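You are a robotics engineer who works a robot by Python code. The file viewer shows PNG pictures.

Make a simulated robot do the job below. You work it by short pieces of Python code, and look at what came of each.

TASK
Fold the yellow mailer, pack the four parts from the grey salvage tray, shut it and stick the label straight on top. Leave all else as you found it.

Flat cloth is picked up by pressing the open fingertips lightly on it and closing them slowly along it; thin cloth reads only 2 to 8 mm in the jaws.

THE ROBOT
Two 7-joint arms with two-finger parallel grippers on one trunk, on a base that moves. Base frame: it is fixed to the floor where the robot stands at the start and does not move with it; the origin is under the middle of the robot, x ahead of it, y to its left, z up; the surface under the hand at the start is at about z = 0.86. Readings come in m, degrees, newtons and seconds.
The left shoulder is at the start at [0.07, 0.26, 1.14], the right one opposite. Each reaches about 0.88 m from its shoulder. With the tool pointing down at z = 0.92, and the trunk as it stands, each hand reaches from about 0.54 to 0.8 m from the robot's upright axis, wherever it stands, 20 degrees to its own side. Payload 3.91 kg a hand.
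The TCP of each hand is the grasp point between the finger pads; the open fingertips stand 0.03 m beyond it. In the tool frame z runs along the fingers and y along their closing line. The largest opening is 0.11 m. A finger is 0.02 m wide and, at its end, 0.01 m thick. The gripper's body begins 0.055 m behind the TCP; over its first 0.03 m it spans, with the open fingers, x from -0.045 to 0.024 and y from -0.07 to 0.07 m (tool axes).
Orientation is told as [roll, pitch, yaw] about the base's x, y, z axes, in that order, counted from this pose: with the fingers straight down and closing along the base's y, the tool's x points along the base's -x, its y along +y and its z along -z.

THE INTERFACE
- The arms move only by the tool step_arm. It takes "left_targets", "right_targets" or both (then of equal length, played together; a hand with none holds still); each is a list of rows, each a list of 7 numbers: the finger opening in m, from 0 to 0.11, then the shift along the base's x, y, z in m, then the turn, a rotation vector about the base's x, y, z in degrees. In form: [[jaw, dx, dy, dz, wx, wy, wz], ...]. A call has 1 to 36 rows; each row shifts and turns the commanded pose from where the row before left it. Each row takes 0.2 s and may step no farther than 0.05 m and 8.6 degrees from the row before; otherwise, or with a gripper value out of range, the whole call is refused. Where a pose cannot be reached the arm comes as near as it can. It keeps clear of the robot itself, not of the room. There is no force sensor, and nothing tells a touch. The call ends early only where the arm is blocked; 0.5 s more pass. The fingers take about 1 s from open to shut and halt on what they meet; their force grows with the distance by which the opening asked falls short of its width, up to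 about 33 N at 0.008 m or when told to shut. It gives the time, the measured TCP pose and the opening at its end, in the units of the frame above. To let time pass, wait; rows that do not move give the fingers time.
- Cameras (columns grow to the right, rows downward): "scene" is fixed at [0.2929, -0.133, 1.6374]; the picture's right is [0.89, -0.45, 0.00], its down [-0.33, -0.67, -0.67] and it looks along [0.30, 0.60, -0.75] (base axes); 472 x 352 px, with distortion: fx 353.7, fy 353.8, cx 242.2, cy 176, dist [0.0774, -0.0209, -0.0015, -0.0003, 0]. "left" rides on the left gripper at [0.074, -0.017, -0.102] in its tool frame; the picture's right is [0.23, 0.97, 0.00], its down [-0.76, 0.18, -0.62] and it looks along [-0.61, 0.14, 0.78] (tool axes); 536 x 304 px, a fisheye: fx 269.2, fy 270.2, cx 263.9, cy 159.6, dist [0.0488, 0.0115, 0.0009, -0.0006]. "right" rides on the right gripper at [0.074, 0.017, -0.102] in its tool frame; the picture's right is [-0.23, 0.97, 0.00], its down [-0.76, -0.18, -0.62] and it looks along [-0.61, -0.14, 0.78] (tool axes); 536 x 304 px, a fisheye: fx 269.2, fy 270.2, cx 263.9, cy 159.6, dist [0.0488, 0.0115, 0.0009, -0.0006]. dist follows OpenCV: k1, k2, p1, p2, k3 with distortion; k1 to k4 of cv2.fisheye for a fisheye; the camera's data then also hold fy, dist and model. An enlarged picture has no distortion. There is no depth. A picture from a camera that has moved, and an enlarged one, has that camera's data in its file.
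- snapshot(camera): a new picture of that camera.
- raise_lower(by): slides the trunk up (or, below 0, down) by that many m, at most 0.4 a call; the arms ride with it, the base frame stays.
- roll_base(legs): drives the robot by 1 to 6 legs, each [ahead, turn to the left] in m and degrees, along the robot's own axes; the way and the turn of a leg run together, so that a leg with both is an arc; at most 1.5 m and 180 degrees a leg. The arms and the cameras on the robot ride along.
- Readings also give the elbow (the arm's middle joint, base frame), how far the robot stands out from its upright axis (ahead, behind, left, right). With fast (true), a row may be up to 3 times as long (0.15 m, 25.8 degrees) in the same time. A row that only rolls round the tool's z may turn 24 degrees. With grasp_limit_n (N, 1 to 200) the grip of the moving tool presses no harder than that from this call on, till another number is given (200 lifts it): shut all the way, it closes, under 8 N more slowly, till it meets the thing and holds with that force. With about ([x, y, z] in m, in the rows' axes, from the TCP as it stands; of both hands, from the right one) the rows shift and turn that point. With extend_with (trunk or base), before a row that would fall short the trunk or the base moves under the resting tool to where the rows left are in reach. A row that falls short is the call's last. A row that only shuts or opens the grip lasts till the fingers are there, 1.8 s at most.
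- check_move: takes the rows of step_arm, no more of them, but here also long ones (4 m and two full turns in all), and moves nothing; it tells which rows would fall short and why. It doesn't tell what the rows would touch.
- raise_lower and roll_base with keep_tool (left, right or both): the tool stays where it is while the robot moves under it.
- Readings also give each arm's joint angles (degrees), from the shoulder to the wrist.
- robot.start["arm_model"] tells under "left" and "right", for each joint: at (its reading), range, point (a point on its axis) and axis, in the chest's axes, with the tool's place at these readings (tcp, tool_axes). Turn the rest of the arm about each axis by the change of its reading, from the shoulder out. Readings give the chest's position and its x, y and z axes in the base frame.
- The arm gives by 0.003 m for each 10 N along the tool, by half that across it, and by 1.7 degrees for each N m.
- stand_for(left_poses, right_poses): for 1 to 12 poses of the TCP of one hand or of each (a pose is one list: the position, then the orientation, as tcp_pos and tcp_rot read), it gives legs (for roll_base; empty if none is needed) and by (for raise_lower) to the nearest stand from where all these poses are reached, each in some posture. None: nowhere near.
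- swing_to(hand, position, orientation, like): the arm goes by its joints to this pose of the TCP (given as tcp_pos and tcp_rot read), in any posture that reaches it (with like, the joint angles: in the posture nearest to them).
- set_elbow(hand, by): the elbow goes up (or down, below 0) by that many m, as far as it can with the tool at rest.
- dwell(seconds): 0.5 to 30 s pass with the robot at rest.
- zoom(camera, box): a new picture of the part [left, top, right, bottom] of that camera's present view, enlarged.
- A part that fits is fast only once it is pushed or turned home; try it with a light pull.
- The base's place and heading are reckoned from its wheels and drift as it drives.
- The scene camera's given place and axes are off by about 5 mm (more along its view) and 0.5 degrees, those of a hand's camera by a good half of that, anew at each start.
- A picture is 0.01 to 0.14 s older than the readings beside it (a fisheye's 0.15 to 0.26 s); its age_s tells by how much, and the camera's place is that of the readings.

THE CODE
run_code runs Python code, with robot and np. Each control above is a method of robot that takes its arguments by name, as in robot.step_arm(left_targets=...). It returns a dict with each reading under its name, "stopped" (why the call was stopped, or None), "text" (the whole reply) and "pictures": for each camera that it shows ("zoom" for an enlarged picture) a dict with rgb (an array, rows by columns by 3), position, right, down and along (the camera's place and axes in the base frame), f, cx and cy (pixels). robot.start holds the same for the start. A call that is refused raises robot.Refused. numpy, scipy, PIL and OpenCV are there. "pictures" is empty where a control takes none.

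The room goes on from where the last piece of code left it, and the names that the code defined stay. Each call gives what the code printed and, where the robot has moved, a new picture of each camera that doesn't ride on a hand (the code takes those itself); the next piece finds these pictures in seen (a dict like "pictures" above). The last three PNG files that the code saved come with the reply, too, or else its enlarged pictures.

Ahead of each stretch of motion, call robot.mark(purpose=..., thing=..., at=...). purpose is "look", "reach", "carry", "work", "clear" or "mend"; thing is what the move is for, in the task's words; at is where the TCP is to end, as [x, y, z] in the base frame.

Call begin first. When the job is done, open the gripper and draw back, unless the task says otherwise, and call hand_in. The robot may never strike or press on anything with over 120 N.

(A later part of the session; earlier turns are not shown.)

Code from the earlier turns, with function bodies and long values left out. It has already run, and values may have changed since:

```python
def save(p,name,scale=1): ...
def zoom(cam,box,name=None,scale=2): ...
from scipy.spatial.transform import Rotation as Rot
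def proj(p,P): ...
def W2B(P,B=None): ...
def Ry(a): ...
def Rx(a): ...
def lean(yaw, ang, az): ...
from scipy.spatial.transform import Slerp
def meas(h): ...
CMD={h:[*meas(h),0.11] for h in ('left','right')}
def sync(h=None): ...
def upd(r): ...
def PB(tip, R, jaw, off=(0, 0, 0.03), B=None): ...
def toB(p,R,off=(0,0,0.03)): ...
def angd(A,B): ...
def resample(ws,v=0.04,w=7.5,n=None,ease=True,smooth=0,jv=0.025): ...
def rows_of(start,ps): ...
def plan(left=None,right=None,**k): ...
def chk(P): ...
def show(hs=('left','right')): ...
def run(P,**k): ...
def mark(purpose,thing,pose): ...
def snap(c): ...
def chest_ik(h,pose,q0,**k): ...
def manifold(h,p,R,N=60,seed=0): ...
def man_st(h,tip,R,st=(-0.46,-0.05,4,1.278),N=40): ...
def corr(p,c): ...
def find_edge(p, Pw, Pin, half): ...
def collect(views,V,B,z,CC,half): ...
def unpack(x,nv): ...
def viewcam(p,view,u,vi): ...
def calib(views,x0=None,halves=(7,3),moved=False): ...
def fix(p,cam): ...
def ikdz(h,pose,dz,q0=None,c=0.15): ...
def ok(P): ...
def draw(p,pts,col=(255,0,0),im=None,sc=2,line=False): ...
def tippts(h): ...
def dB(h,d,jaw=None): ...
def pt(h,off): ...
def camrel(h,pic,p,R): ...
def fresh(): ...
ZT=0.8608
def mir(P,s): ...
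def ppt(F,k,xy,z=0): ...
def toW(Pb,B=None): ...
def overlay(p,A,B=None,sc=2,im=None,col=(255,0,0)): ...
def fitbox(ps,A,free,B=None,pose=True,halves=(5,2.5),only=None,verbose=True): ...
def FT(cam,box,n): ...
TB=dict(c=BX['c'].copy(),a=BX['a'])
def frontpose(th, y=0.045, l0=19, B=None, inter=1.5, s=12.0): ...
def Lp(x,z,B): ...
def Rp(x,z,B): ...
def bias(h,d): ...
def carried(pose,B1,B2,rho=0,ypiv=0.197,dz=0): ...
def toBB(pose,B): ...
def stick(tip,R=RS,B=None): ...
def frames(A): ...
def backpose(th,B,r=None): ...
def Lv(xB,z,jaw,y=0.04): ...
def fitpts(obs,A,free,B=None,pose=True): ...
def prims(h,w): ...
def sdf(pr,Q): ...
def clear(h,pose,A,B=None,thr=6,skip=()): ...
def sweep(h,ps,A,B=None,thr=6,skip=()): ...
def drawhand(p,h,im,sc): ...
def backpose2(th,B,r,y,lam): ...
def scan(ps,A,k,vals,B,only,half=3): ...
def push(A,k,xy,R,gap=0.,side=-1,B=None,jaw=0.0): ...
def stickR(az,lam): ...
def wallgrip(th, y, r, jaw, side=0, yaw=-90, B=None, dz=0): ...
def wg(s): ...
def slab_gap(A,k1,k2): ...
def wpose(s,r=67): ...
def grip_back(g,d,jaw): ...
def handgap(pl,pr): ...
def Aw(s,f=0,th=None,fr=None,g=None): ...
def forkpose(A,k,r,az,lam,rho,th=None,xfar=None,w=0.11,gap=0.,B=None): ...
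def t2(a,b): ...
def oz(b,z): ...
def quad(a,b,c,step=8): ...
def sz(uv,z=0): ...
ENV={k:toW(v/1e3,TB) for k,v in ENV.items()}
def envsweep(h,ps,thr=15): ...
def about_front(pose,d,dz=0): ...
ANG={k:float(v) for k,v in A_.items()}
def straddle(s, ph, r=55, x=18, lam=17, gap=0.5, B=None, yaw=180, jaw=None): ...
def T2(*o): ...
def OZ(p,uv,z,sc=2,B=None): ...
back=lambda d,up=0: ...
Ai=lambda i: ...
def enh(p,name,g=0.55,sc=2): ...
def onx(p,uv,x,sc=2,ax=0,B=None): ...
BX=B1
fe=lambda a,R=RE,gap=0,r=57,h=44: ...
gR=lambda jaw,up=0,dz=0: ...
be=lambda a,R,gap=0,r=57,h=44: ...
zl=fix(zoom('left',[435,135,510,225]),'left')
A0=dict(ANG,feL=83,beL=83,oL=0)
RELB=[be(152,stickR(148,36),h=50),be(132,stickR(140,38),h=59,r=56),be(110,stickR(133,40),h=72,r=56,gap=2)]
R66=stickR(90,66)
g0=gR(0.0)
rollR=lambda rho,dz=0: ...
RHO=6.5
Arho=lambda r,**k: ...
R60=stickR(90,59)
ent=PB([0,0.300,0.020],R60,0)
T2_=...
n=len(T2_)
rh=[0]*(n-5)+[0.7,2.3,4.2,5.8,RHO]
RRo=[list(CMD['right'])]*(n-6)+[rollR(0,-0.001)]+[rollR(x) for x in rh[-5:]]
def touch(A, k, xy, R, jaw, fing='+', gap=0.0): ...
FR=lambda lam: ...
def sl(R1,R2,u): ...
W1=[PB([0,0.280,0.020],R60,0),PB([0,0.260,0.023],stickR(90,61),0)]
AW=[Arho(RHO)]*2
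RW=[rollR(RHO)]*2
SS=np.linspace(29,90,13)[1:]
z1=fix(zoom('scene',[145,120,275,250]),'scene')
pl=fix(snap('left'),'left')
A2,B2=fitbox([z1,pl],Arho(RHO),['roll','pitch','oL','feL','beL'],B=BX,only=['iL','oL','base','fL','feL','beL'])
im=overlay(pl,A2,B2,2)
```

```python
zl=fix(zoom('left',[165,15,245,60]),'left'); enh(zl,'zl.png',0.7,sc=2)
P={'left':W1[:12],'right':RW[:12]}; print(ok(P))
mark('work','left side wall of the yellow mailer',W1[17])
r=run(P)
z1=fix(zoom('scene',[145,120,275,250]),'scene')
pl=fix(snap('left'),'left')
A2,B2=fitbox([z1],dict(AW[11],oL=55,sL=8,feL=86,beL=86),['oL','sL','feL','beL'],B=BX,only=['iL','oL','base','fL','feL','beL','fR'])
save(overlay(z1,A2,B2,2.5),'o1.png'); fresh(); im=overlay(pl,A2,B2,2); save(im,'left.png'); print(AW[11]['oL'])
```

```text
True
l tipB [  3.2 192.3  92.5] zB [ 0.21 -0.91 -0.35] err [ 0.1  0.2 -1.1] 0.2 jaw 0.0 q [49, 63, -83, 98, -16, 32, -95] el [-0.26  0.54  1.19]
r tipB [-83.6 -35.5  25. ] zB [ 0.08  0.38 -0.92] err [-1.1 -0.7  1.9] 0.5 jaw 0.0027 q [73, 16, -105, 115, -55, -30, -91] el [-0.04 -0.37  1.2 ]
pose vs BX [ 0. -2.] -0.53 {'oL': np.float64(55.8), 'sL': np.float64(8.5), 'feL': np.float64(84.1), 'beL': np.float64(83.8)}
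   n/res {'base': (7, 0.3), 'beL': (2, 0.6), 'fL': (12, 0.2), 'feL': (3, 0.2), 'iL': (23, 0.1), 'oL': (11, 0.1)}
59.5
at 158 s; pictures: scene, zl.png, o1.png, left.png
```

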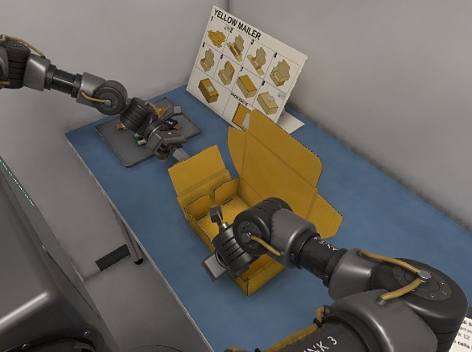

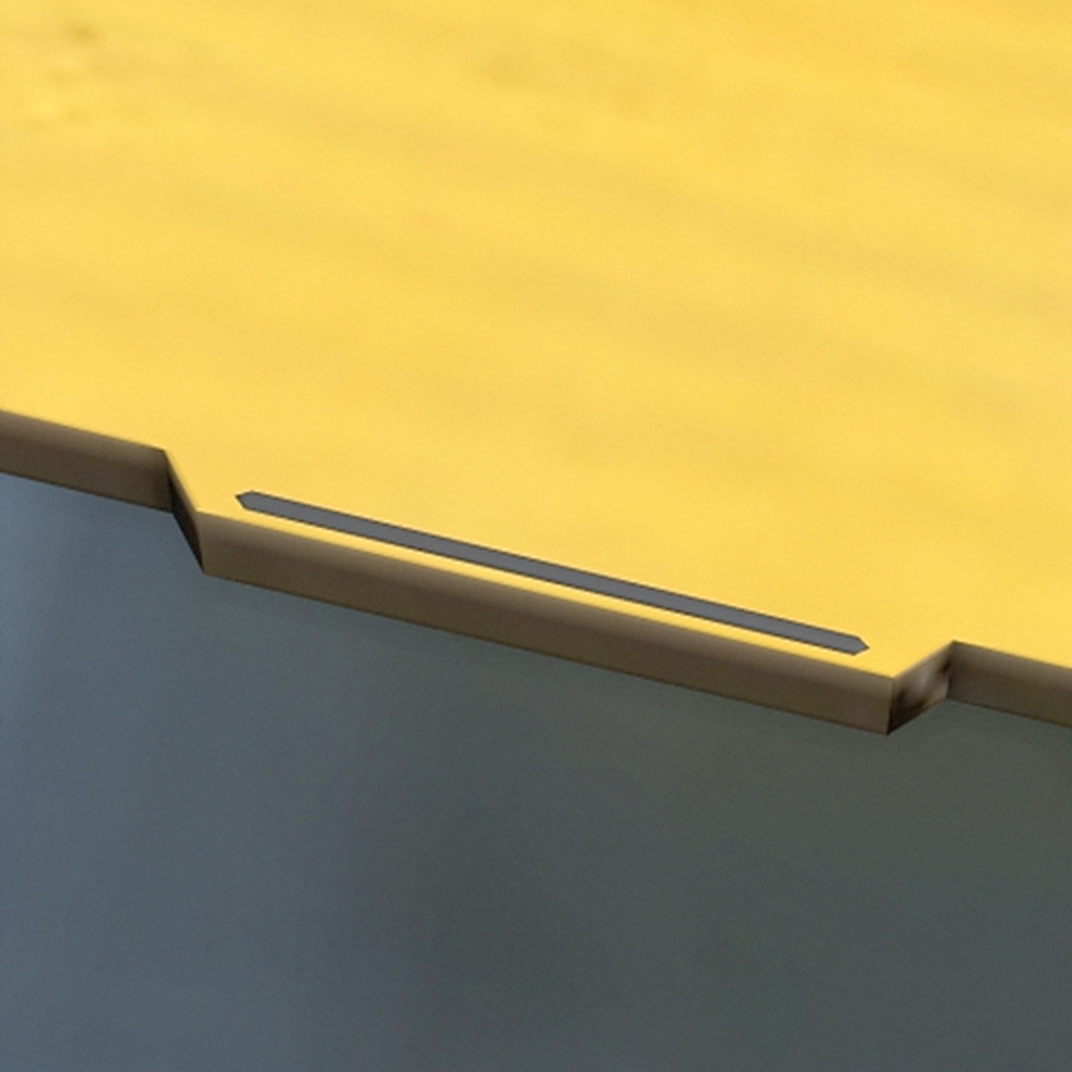

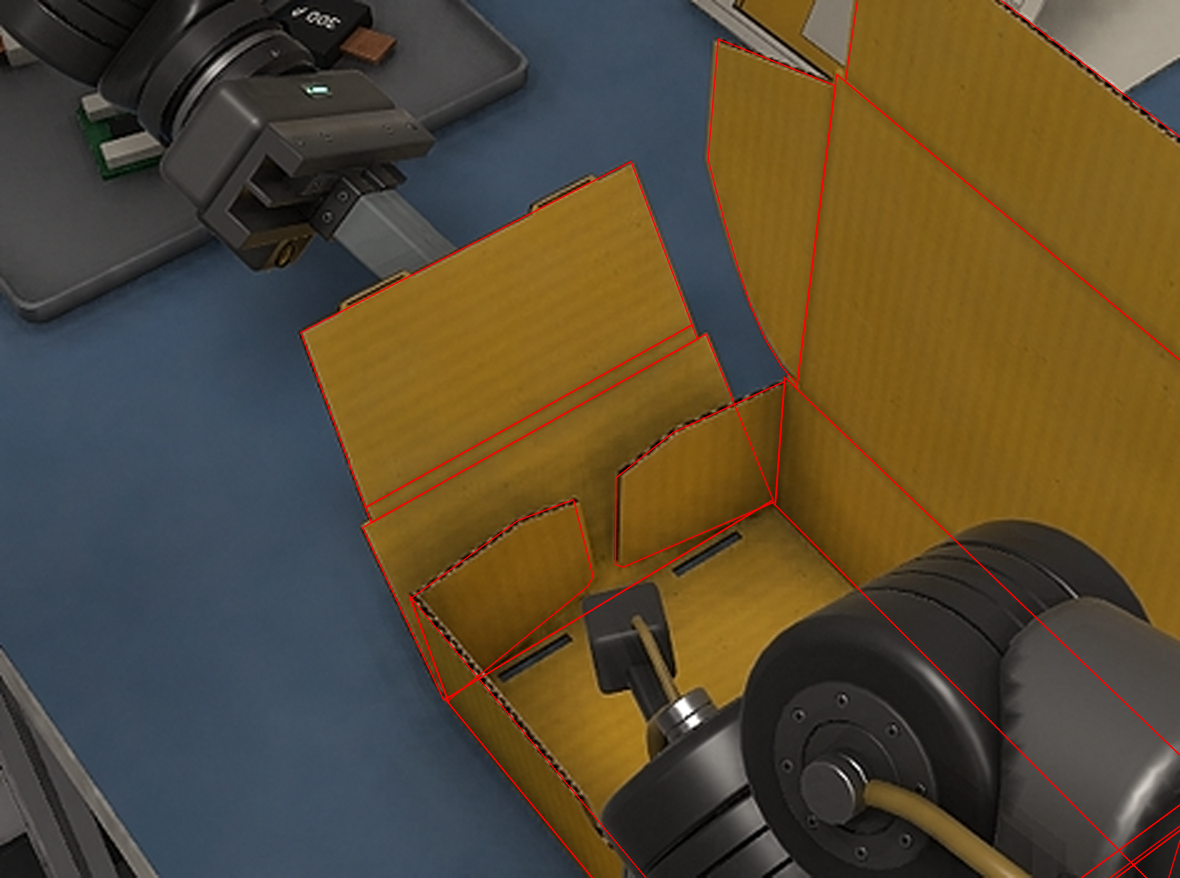

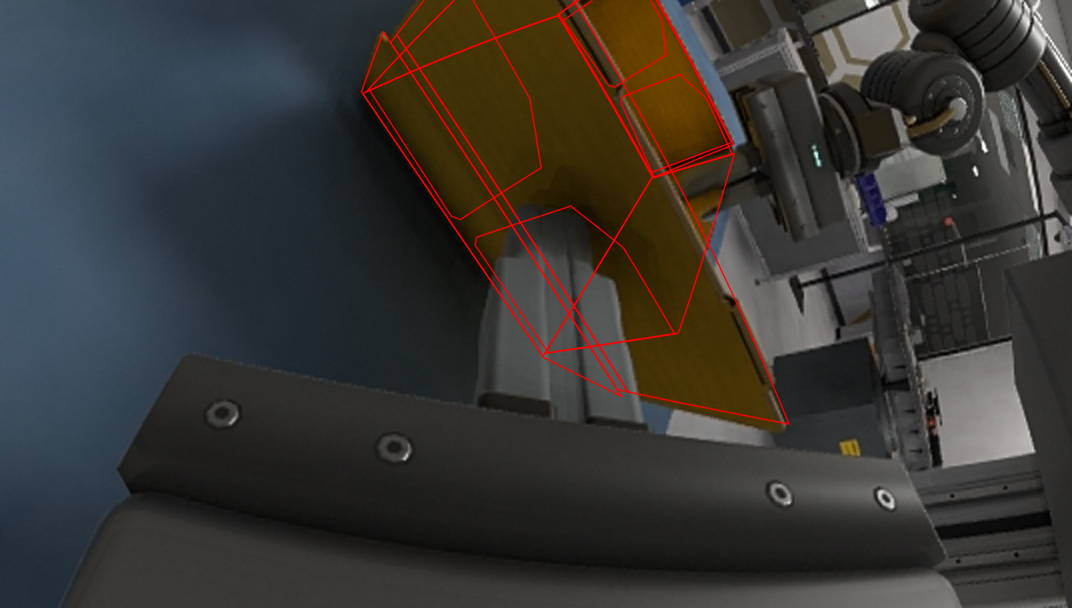

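```python
Bold=BX; BX=B2; BOX=B2
W2=[carried(p,Bold,BX) for p in W1[12:]]
print(ok({'left':W2})); print([handgap(p,CMD['right'])[0] for p in W2])
r=run({'left':W2[:9]})
z1=fix(zoom('scene',[145,120,275,250]),'scene')
pl=fix(snap('left'),'left')
A2,B2=fitbox([z1],dict(AW[20],sL=40),['oL','sL'],B=BX,only=['iL','oL','base','fL','fR','oR'])
save(overlay(z1,A2,B2,2.5),'o1.png'); fresh(); im=overlay(pl,A2,B2,2); save(im,'left.png'); show()
```

```text
True
[198, 187, 175, 164, 155, 146, 135, 125, 113, 92, 75, 63, 56]
l tipB [  8.  120.8  97.9] zB [ 0.3  -0.62 -0.72] err [-0.2 -0.7 -2.1] 0.4 jaw 0.0652 q [61, 54, -82, 118, -39, -13, -38] el [-0.2   0.51  1.2 ]
pose vs BX [ 1.  -0.3] 0.21 {'oL': np.float64(83.4), 'sL': np.float64(40.0)}
   n/res {'base': (8, 0.2), 'fL': (12, 0.2), 'oL': (2, 0.0)}
l tipB [  6.5 123.4  99.4] zB [ 0.29 -0.62 -0.72] err [-1.5  2.  -0.6] 0.2 jaw 0.0652 q [61, 54, -82, 118, -39, -13, -38] el [-0.2   0.51  1.2 ]
r tipB [-81.9 -34.4  24.3] zB [ 0.08  0.38 -0.92] err [ 0.3 -0.8  1.2] 0.5 jaw 0.0027 q [74, 16, -106, 115, -54, -30, -90] el [-0.03 -0.37  1.21]
at 160 s; pictures: scene, o1.png, left.png
```

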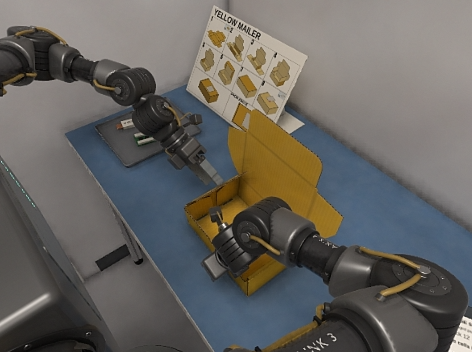

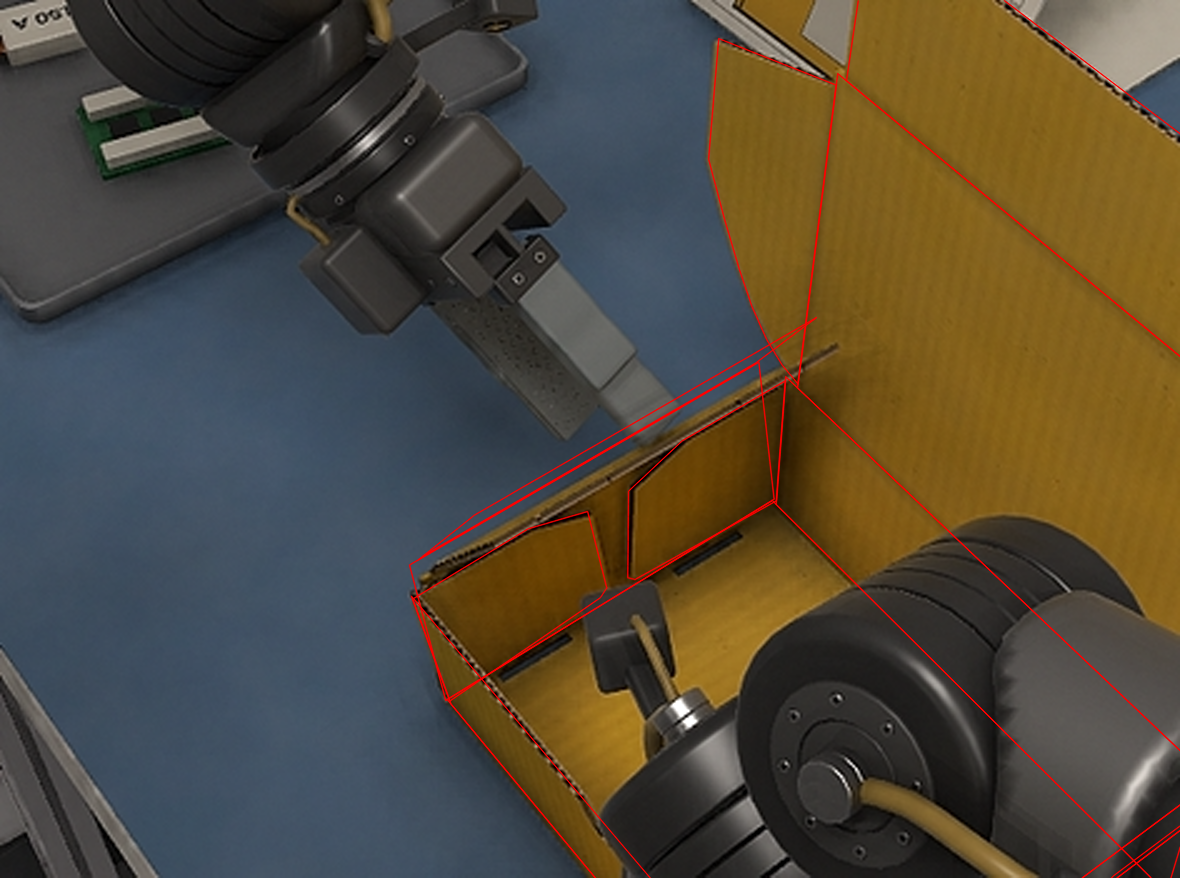

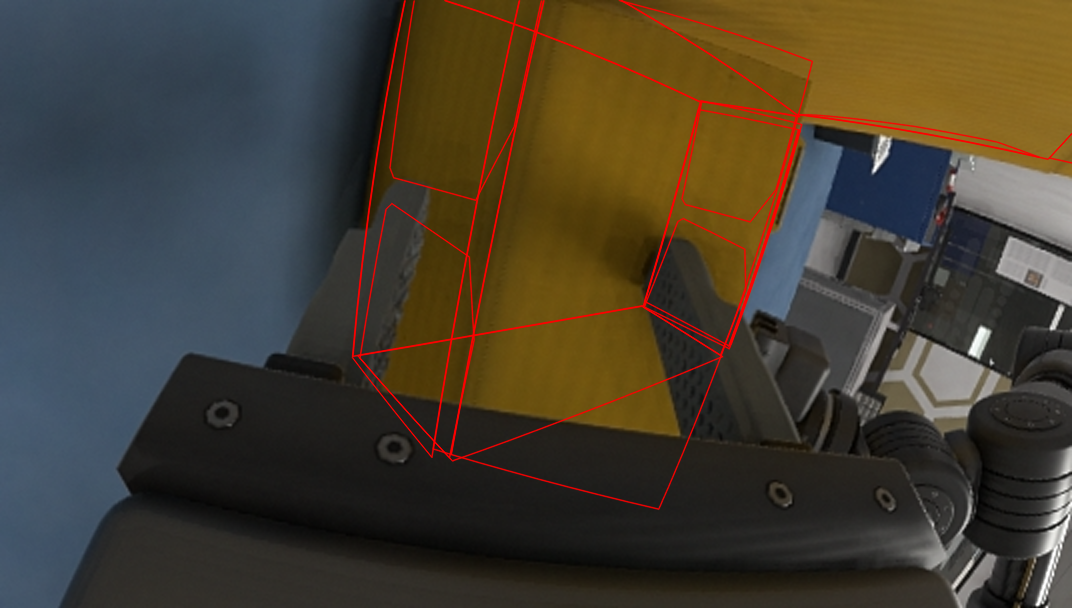

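```python
obs=[(z1,2.5,'iL',(73.5,283.4),(836,346)),(pl,2,'iL',(73.5,283.4),(809,80)),(z1,2.5,'fL',(281.4,181.1),(719,40)),(z1,2.5,'base',(80,123.5),(776,501)),(z1,2.5,'base',(-80.3,123.5),(447,700))]
A2,B2=fitpts(obs,dict(AW[20],sL=38),['oL','sL','back'],B=BX)
def straddle2(ph,lam,gap,r=54,x=8):
    t=np.radians(ph); l=np.radians(lam); yu=116.7-r*np.sin(t)-1.15*np.cos(t); zu=78-r*np.cos(t)+1.15*np.sin(t)
    w=(124.65+gap-yu)/np.cos(l); off=10*np.sin(np.radians(17))
    return PB(np.array([x,yu+w/2*np.cos(l)+off*np.sin(l),zu-w/2*np.sin(l)+off*np.cos(l)])/1e3,FR(lam),w/1e3)
W3=W2[9:]+[straddle2(*a) for a in((74,11,2.2),(62,6,1.5),(52,2,1),(43,0,.5),(35,0,.5),(28,0,.5),(22,0,.5))]
for p in W3[:4]: p[2]=0.066
W3[4][2]=0.0628
print([round(float(p[2])*1e3,1) for p in W3]); print([(toBB(p,BX)[0]*1e3).round().tolist() for p in W3])
PH=[53,67,80,92,106,118,128,137,145,152,158]
sweep('left',W3,lambda i:dict(A0,oL=90,sL=min(PH[i],84),iL=max(0,PH[i]-84),feL=90,beL=90),thr=5,skip=('feL','beL'))
print([handgap(p,CMD['right']) for p in W3[2:7]]); print(ok({'left':W3}))
save(overlay(z1,A2,B2,2),'o1.png')
```

```text
pts: pose vs BX [-0.9 -1.1] -0.44 {'oL': 87.5, 'sL': 41.0, 'back': 86.3} [0.3 1.7 0.6 1.4 0.5]
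[66.0, 66.0, 66.0, 66.0, 62.8, 58.0, 52.2, 46.1, 40.4, 34.8, 29.7]
[[8.0, 111.0, 96.0], [8.0, 103.0, 88.0], [8.0, 99.0, 80.0], [8.0, 99.0, 72.0], [8.0, 96.0, 61.0], [8.0, 98.0, 54.0], [8.0, 100.0, 48.0], [8.0, 102.0, 42.0], [8.0, 105.0, 37.0], [8.0, 108.0, 34.0], [8.0, 110.0, 31.0]]
   0 {'tip+/iL': 0}
   1 {'tip+/iL': 0}
   2 {'tip-/oL': 4, 'tip+/iL': 0}
   3 {'tip-/oL': 5, 'tip+/iL': 0}
   4 {'tip-/oL': 2, 'tip+/iL': -1}
   5 {'tip-/oL': 2, 'fin-/oL': 4, 'fin-/sL': 5, 'tip+/iL': -1}
   6 {'tip-/oL': 1, 'fin-/oL': 2, 'fin-/sL': 2, 'tip+/iL': -1}
   7 {'tip-/oL': 0, 'fin-/oL': 0, 'fin-/sL': 0, 'tip+/iL': -1}
   8 {'tip-/oL': 0, 'fin-/oL': 0, 'fin-/sL': 0, 'tip+/iL': -1}
   9 {'tip-/oL': 0, 'fin-/oL': 0, 'fin-/sL': 0, 'tip+/iL': 0}
   10 {'tip-/oL': 0, 'fin-/oL': 0, 'fin-/sL': 0, 'tip+/iL': 0}
[(63, 'body', 'cam'), (56, 'body', 'cam'), (45, 'body', 'cam'), (35, 'body', 'cam'), (30, 'body', 'cam')]
True
at 160 s; pictures: scene, o1.png
```

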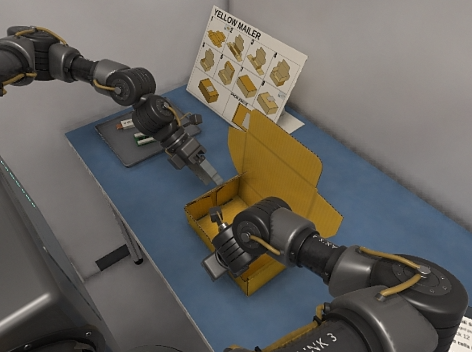

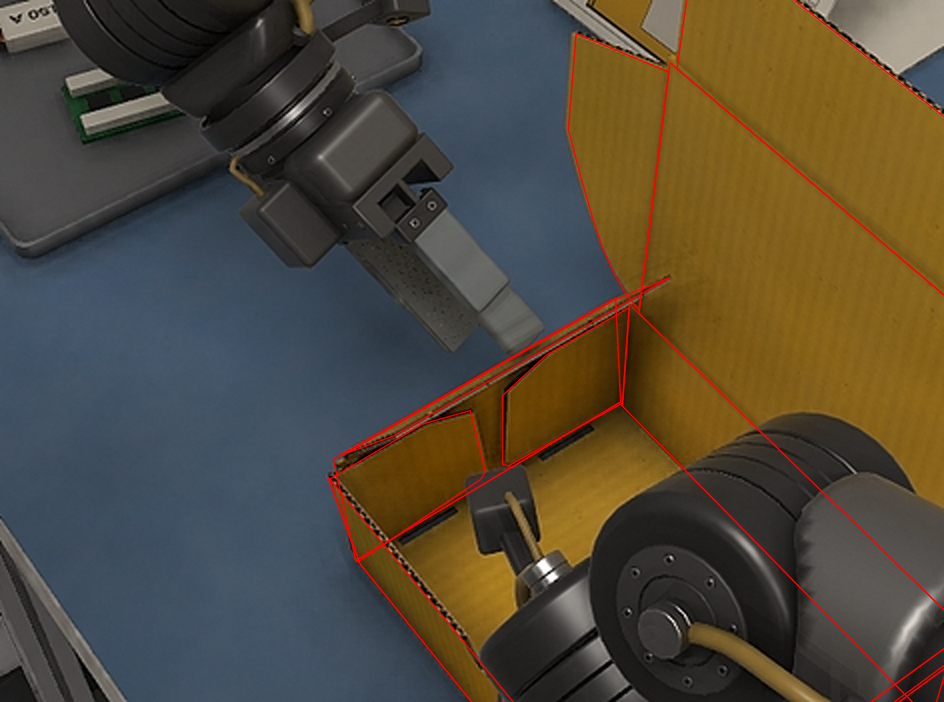

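```python
W3[4]=straddle2(77,11,3.0); W3[4][2]=0.066
SC=[PB(np.array([8,124.4-w/2,31])/1e3,FR(0),w/1e3) for w in (24.5,19.5,15,11)]
SC+= [PB(np.array([8,119.8,31])/1e3,FR(0),0.0)]*2
mark('work','left inner wall of the yellow mailer',SC[-1])
r=run({'left':W3})
if not r.get('stopped'):
    save(snap('left'),'left0.png',1.5); r=run({'left':SC},grasp_limit_n=18)
zl=fix(zoom('left',[230,0,320,110]),'left'); enh(zl,'zl.png',sc=1.6)
z1=fix(zoom('scene',[165,150,265,240]),'scene'); save(z1,'z.png',2.5); fresh(); show()
```

```text
l tipB [  9.2 110.2  32.8] zB [ 0.29 -0.   -0.96] err [ 1.2 -0.   1.5] 0.0 jaw 0.0288 q [82, 20, -111, 112, -70, -32, -2] el [-0.05  0.33  1.26]
l tipB [  7.8 117.5  32.2] zB [ 0.29 -0.02 -0.96] err [-0.2 -1.8  1.2] 1.1 jaw 0.0178 q [82, 22, -111, 113, -68, -33, -4] el [-0.06  0.34  1.26]
l tipB [  5.8 117.6  32.1] zB [ 0.29 -0.01 -0.96] err [-2.1 -1.8  1.1] 0.9 jaw 0.0178 q [82, 22, -111, 113, -68, -33, -4] el [-0.06  0.34  1.26]
r tipB [-82.3 -31.8  23.3] zB [ 0.07  0.38 -0.92] err [0.1 1.7 0.2] 0.5 jaw 0.0027 q [74, 15, -106, 115, -54, -30, -91] el [-0.03 -0.37  1.21]
at 165 s; pictures: scene, left0.png, zl.png, z.png
```

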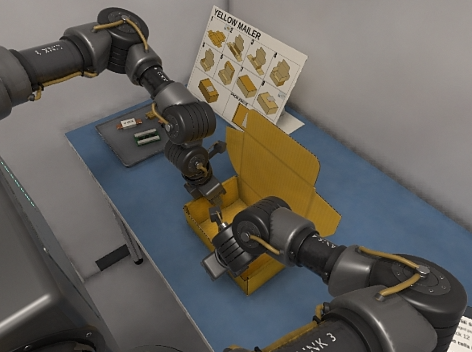

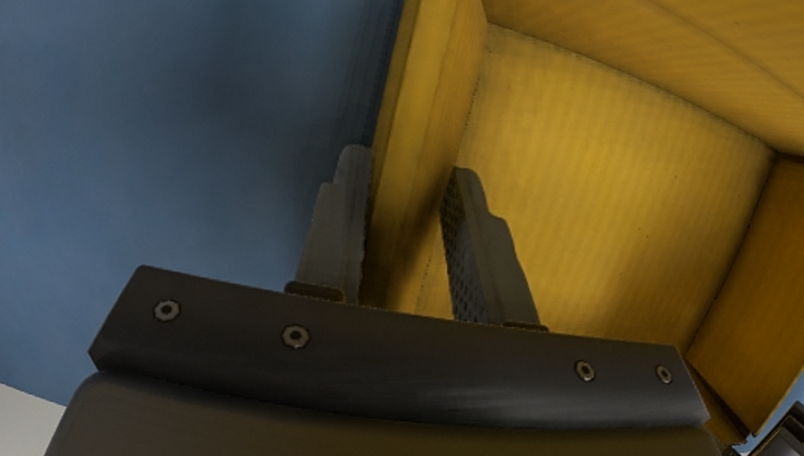

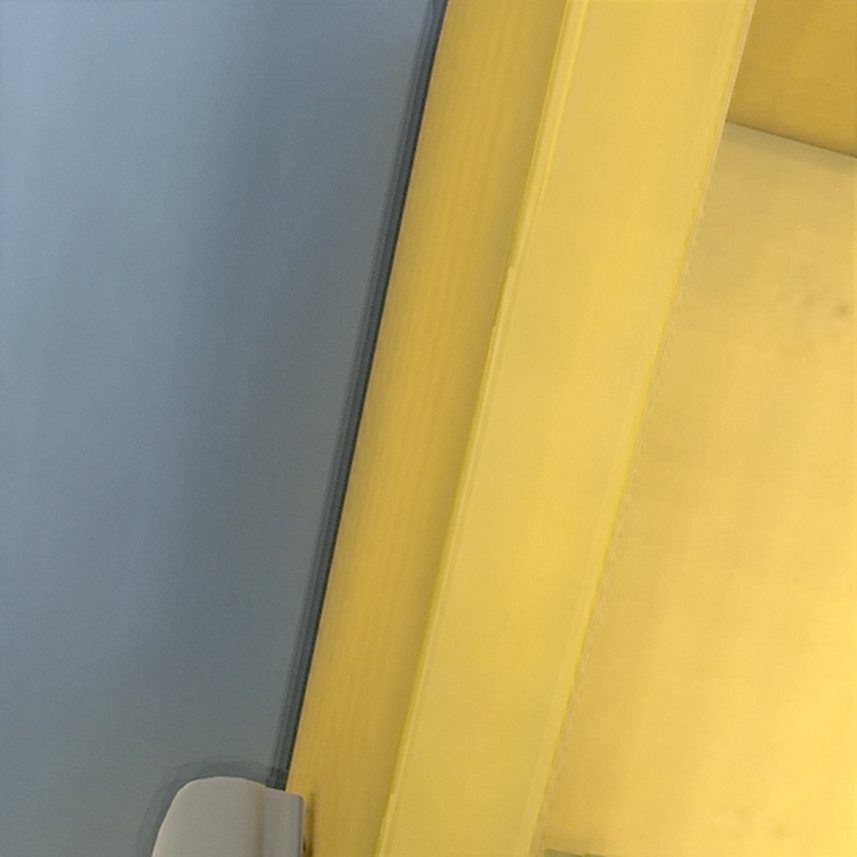

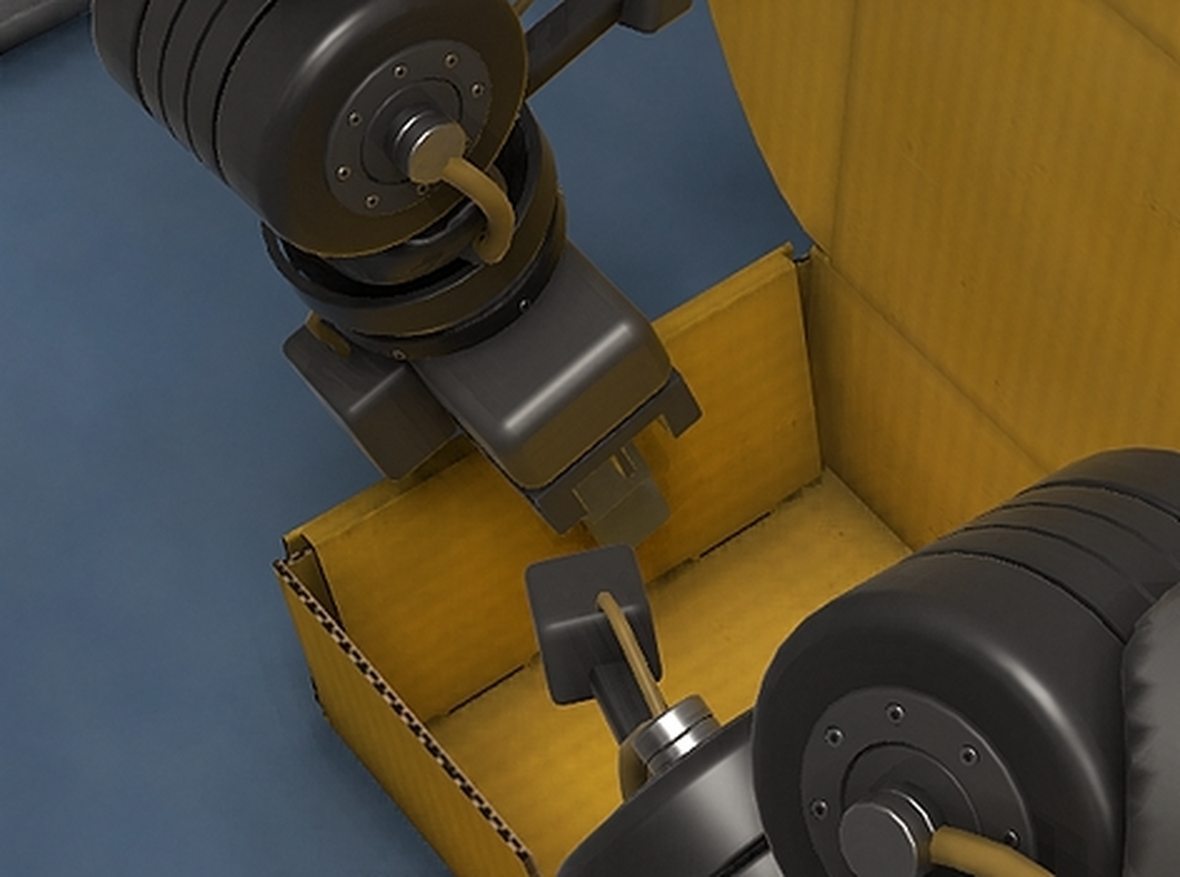

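```python
SC=[PB(np.array([8,119.6,z_])/1e3,FR(0),0.0) for z_ in (32.5,33,33,33)]
r=run({'left':SC},grasp_limit_n=200)
za=fix(zoom('scene',[190,170,250,230]),'scene'); enh(za,'za.png',0.7,2.5); fresh(); show()
```

```text
l tipB [  8.  122.6  33.8] zB [ 0.29  0.   -0.96] err [0.  3.  0.8] 0.3 jaw 0.0085 q [82, 22, -111, 113, -70, -32, -2] el [-0.05  0.34  1.26]
l tipB [  6.1 122.3  33.5] zB [ 0.29  0.01 -0.96] err [-1.8  2.6  0.6] 0.5 jaw 0.0085 q [82, 22, -111, 113, -70, -32, -2] el [-0.05  0.34  1.26]
r tipB [-82.4 -31.9  23.2] zB [ 0.07  0.38 -0.92] err [0.  1.7 0.1] 0.5 jaw 0.0027 q [74, 15, -106, 115, -54, -30, -91] el [-0.03 -0.37  1.21]
at 166 s; pictures: scene, za.png
```

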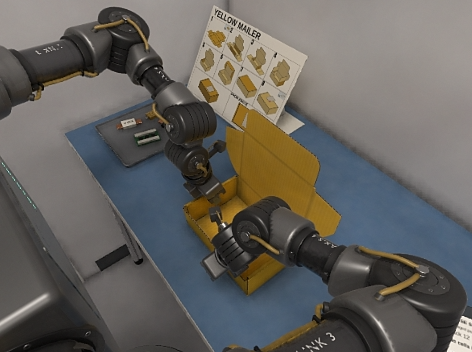

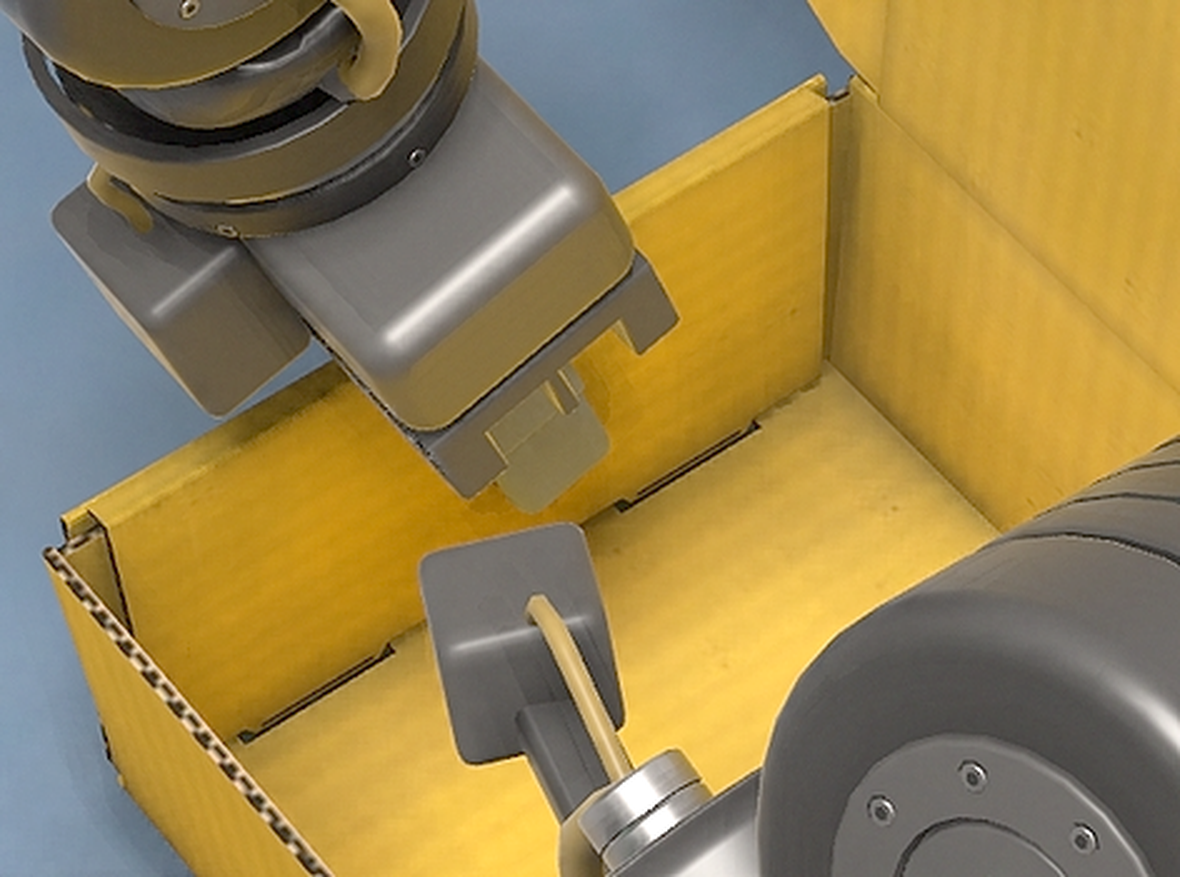

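```python
def tabz(): return np.hstack([zoom('scene',[224,193,238,205])['rgb'],zoom('scene',[199,208,213,220])['rgb']])
t0_=tabz()
bias('left',(0,1.5,0))
D=[dB('left',(0,0,-d)) for d in (0,2.5,5.5,8.5,11,11)]
mark('work','tabs of the left inner wall',D[-1])
r=run({'left':D},grasp_limit_n=20)
t1_=tabz(); enh({'rgb':np.vstack([t0_,t1_])},'za.png',0.7,1.4)
```

```text
l tipB [  8.5 122.   31.8] zB [ 0.29  0.01 -0.96] err [0.5 0.6 9.8] 0.4 jaw 0.0091 q [82, 22, -111, 112, -70, -33, -3] el [-0.05  0.34  1.26]
at 168 s; pictures: scene, za.png
```

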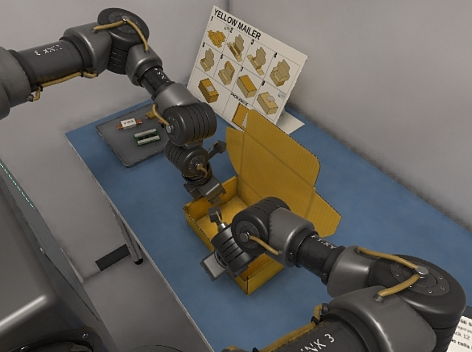

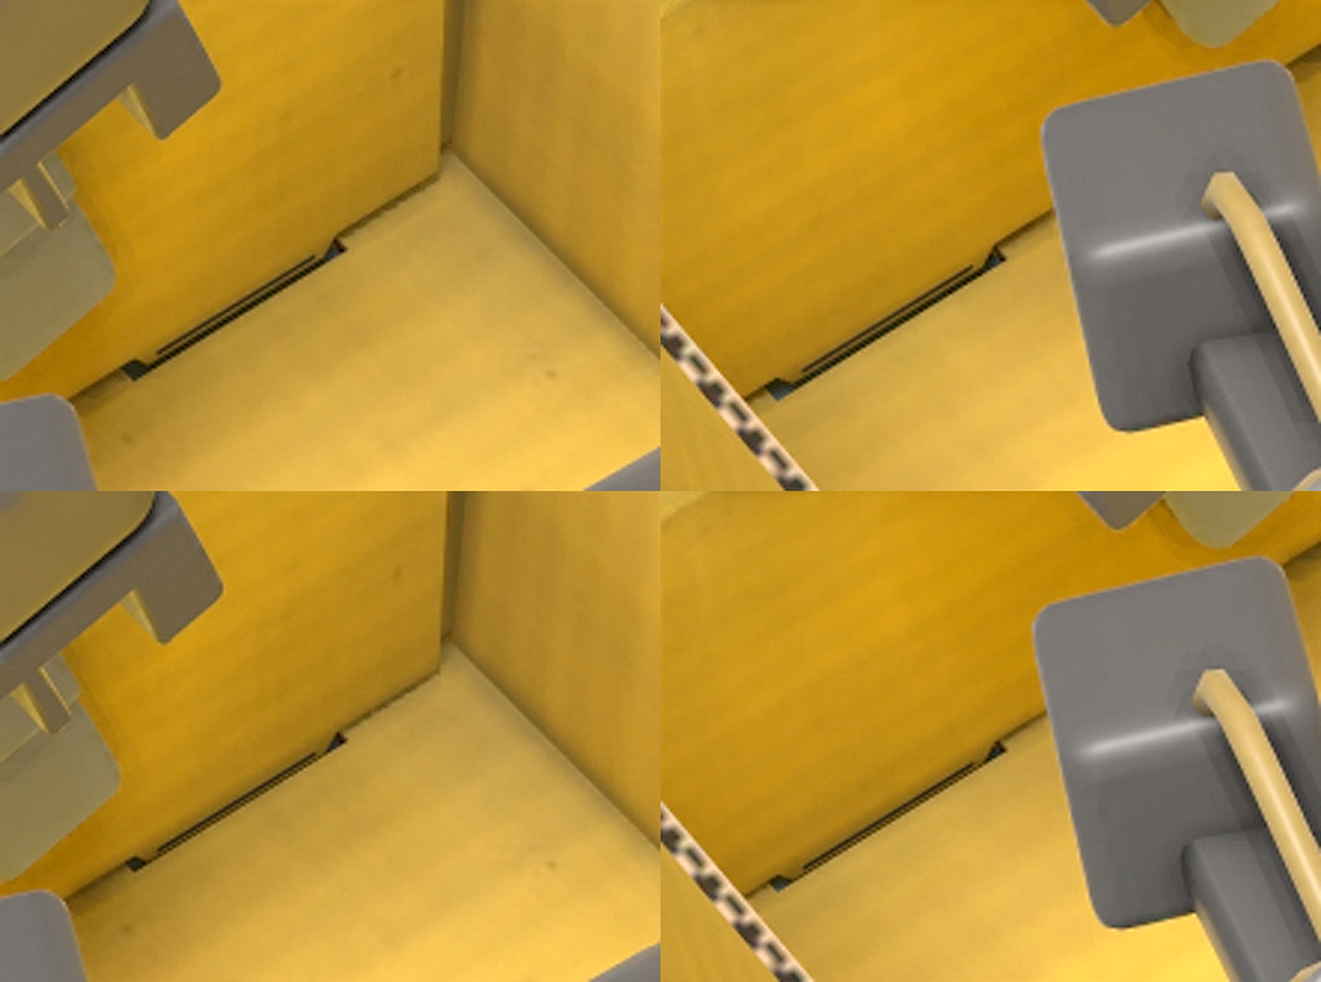

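```python
D=[dB('left',(0,0,4)),dB('left',(0,-1,6),0.014),dB('left',(0,-1,8),0.022)]
mark('clear','left inner wall of the yellow mailer',D[-1])
r=run({'left':D})
t2_=tabz(); enh({'rgb':np.vstack([t1_,t2_])},'za.png',0.7,1.4)
```

```text
l tipB [  8.6 119.9  29.8] zB [ 0.29 -0.   -0.96] err [ 0.7 -0.1 -0.2] 0.4 jaw 0.0221 q [82, 22, -111, 112, -69, -32, -4] el [-0.06  0.34  1.26]
at 169 s; pictures: scene, za.png
```

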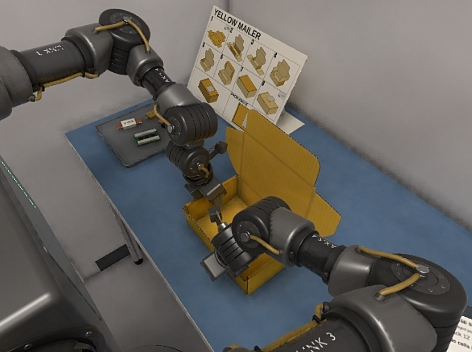

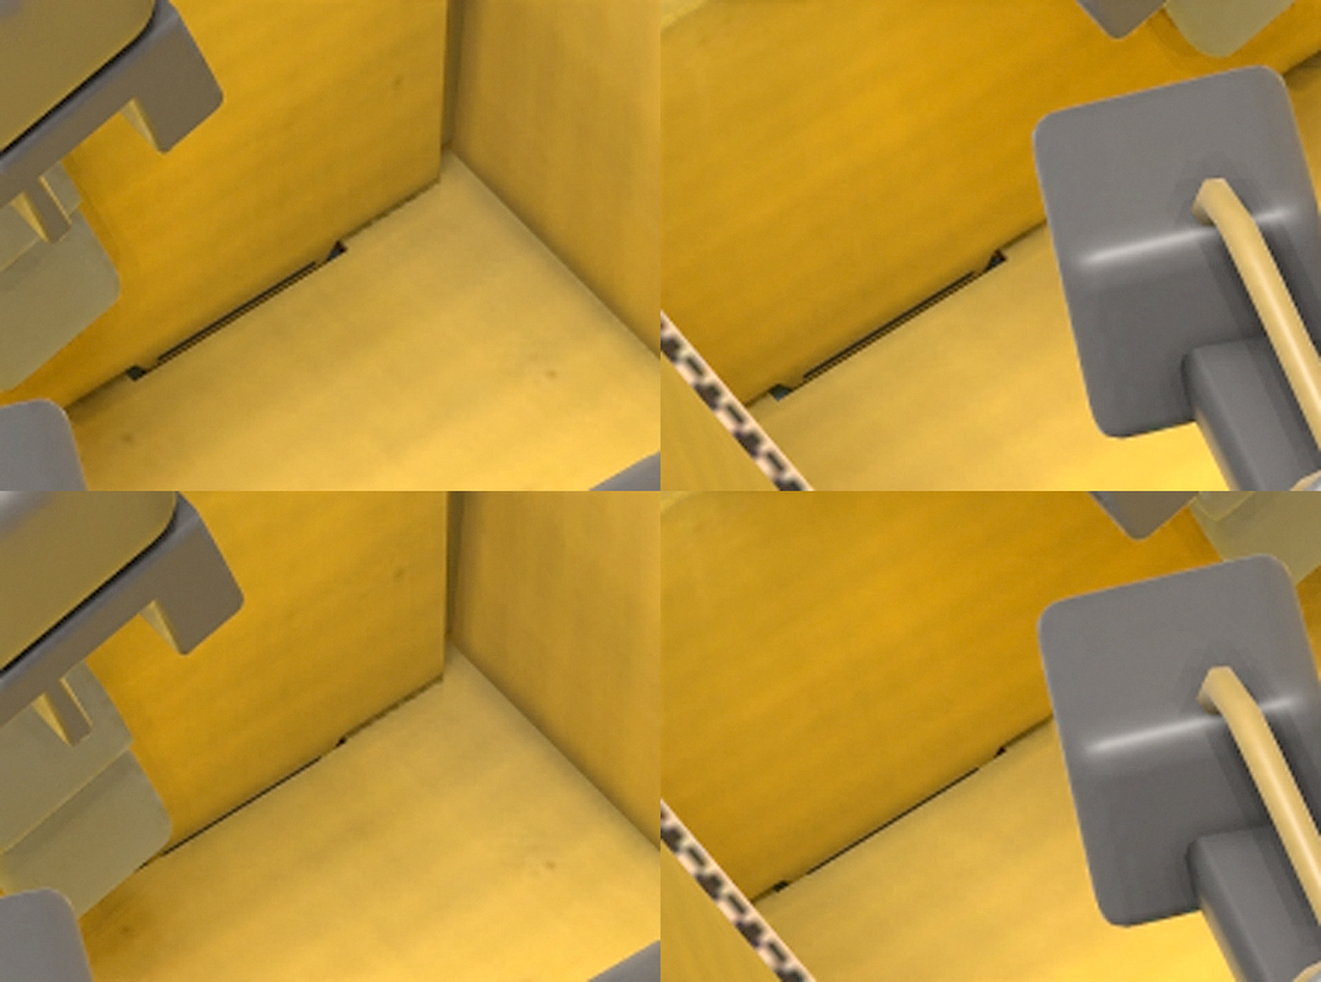

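```python
ANG.update(oL=90,sL=80,iL=99,feL=90,beL=90,back=86.3)
BX=B2 if False else BX
t0,R0=toBB(CMD['left'],BX); print((t0*1e3).round(1))
PLt=lambda z,jaw,y=119.0,x=4:PB(np.array([x,y,z])/1e3,FR(0),jaw)
PLs=[PLt(40,0.024,120.3,8),PLt(58,0.024,120.3,7),PLt(77,0.024,120.3,6),PLt(91,0.024,120.2,5),PLt(96,0.018,120),PLt(96,0.006,119.5),PLt(95,0.0),PLt(92,0.0),PLt(87,0.0),PLt(82,0.0),PLt(77.5,0),PLt(74.5,0),PLt(74.5,0)]
RP=lean(-90,6,180); PRt=lambda z,jaw=0:PB(np.array([-4,-118.5,z])/1e3,RP,jaw)
gRn=lambda jaw,up:carried(gR(jaw,up),BX,BX)
PRs=[gRn(0.02,0),gRn(0.026,20),gRn(0.026,50),PB([-0.082,-0.056,0.100],sl(toBB(gR(0),BX)[1],RP,0.25),0.024),PB([-0.058,-0.078,0.108],sl(toBB(gR(0),BX)[1],RP,0.5),0.012),PB([-0.030,-0.102,0.106],sl(toBB(gR(0),BX)[1],RP,0.75),0.0),PB([-0.009,-0.115,0.099],RP,0),PRt(91),PRt(85),PRt(80.5),PRt(76),PRt(73),PRt(73)]
print('L'); sweep('left',PLs[:9],ANG,thr=4); print('R'); sweep('right',PRs[:9],ANG,thr=5)
print([handgap(a,b)[0] for a,b in zip(PLs,PRs)]); envsweep('right',PRs); P={'left':PLs,'right':PRs}; print(ok(P))
```

```text
[  8.  120.1  30. ]
L
   8 {'tip-/oL': 4, 'tip+/sL': 3, 'tip-/sL': 3, 'tip+/iL': 3, 'tip-/iL': 3}
R
   8 {'tip+/oR': 5, 'tip-/oR': 4, 'tip+/sR': 4, 'tip-/sR': 3, 'tip+/iR': 4, 'tip-/iR': 3}
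[50, 55, 65, 62, 63, 65, 60, 64, 64, 64, 64, 64, 64]
True
at 169 s; pictures: scene
```

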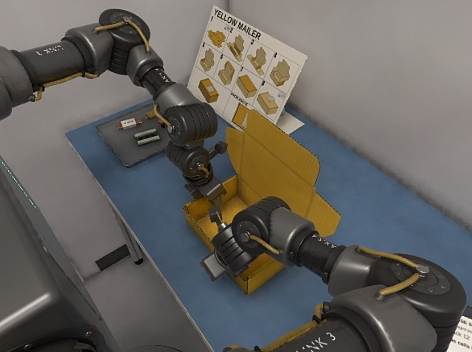

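```python
mark('reach','tops of the side walls',PRs[-1])
r=run({'left':PLs[:8],'right':PRs[:8]})
pr=fix(snap('right'),'right')
def boxof(p,pts,m=6):
    uv=proj(p,toW(np.array(pts,float)/1e3,BX)); return [int(uv[:,0].min()-m),int(uv[:,1].min()-m),int(uv[:,0].max()+m+1),int(uv[:,1].max()+m+1)]
def rtabs():
    p=fix(snap('right'),'right'); return np.hstack([zoom('right',boxof(p,[(s*22,-115,2),(s*62,-115,2)]))['rgb'][150:390] for s in(-1,1)])
ta=tabz(); ra=rtabs(); save(overlay(pr,ANG,BX,2),'right.png')
mark('work','tabs of both inner walls',PRs[-1])
r=run({'left':PLs[8:],'right':PRs[8:]})
tb=tabz(); rb=rtabs()
enh({'rgb':np.vstack([ta,tb])},'za.png',0.7,1.4); enh({'rgb':np.vstack([ra,rb])},'zb.png',0.7,1.4)
```

```text
l tipB [  3.9 117.7  90.7] zB [ 0.29 -0.   -0.96] err [-0.1 -1.3 -1.3] 0.1 jaw 0.0 q [93, 20, -114, 120, -70, -26, 6] el [-0.05  0.33  1.33]
r tipB [  -4.2 -116.8   91.7] zB [ 0.1   0.   -0.99] err [-0.2  1.6  0.7] 0.4 jaw 0.0 q [93, 10, -111, 110, -70, -10, -80] el [-0.01 -0.34  1.33]
l tipB [  4.5 116.6  82.1] zB [ 0.3  -0.   -0.95] err [ 0.1 -2.4  7.5] 0.7 jaw 0.0 q [92, 20, -114, 119, -69, -27, 5] el [-0.04  0.33  1.32]
r tipB [  -3.5 -116.8   79. ] zB [ 0.11  0.   -0.99] err [0.2 1.7 6. ] 0.7 jaw 0.0 q [92, 10, -112, 108, -70, -11, -81] el [-0.01 -0.33  1.32]
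at 173 s; pictures: scene, right.png, za.png, zb.png
```

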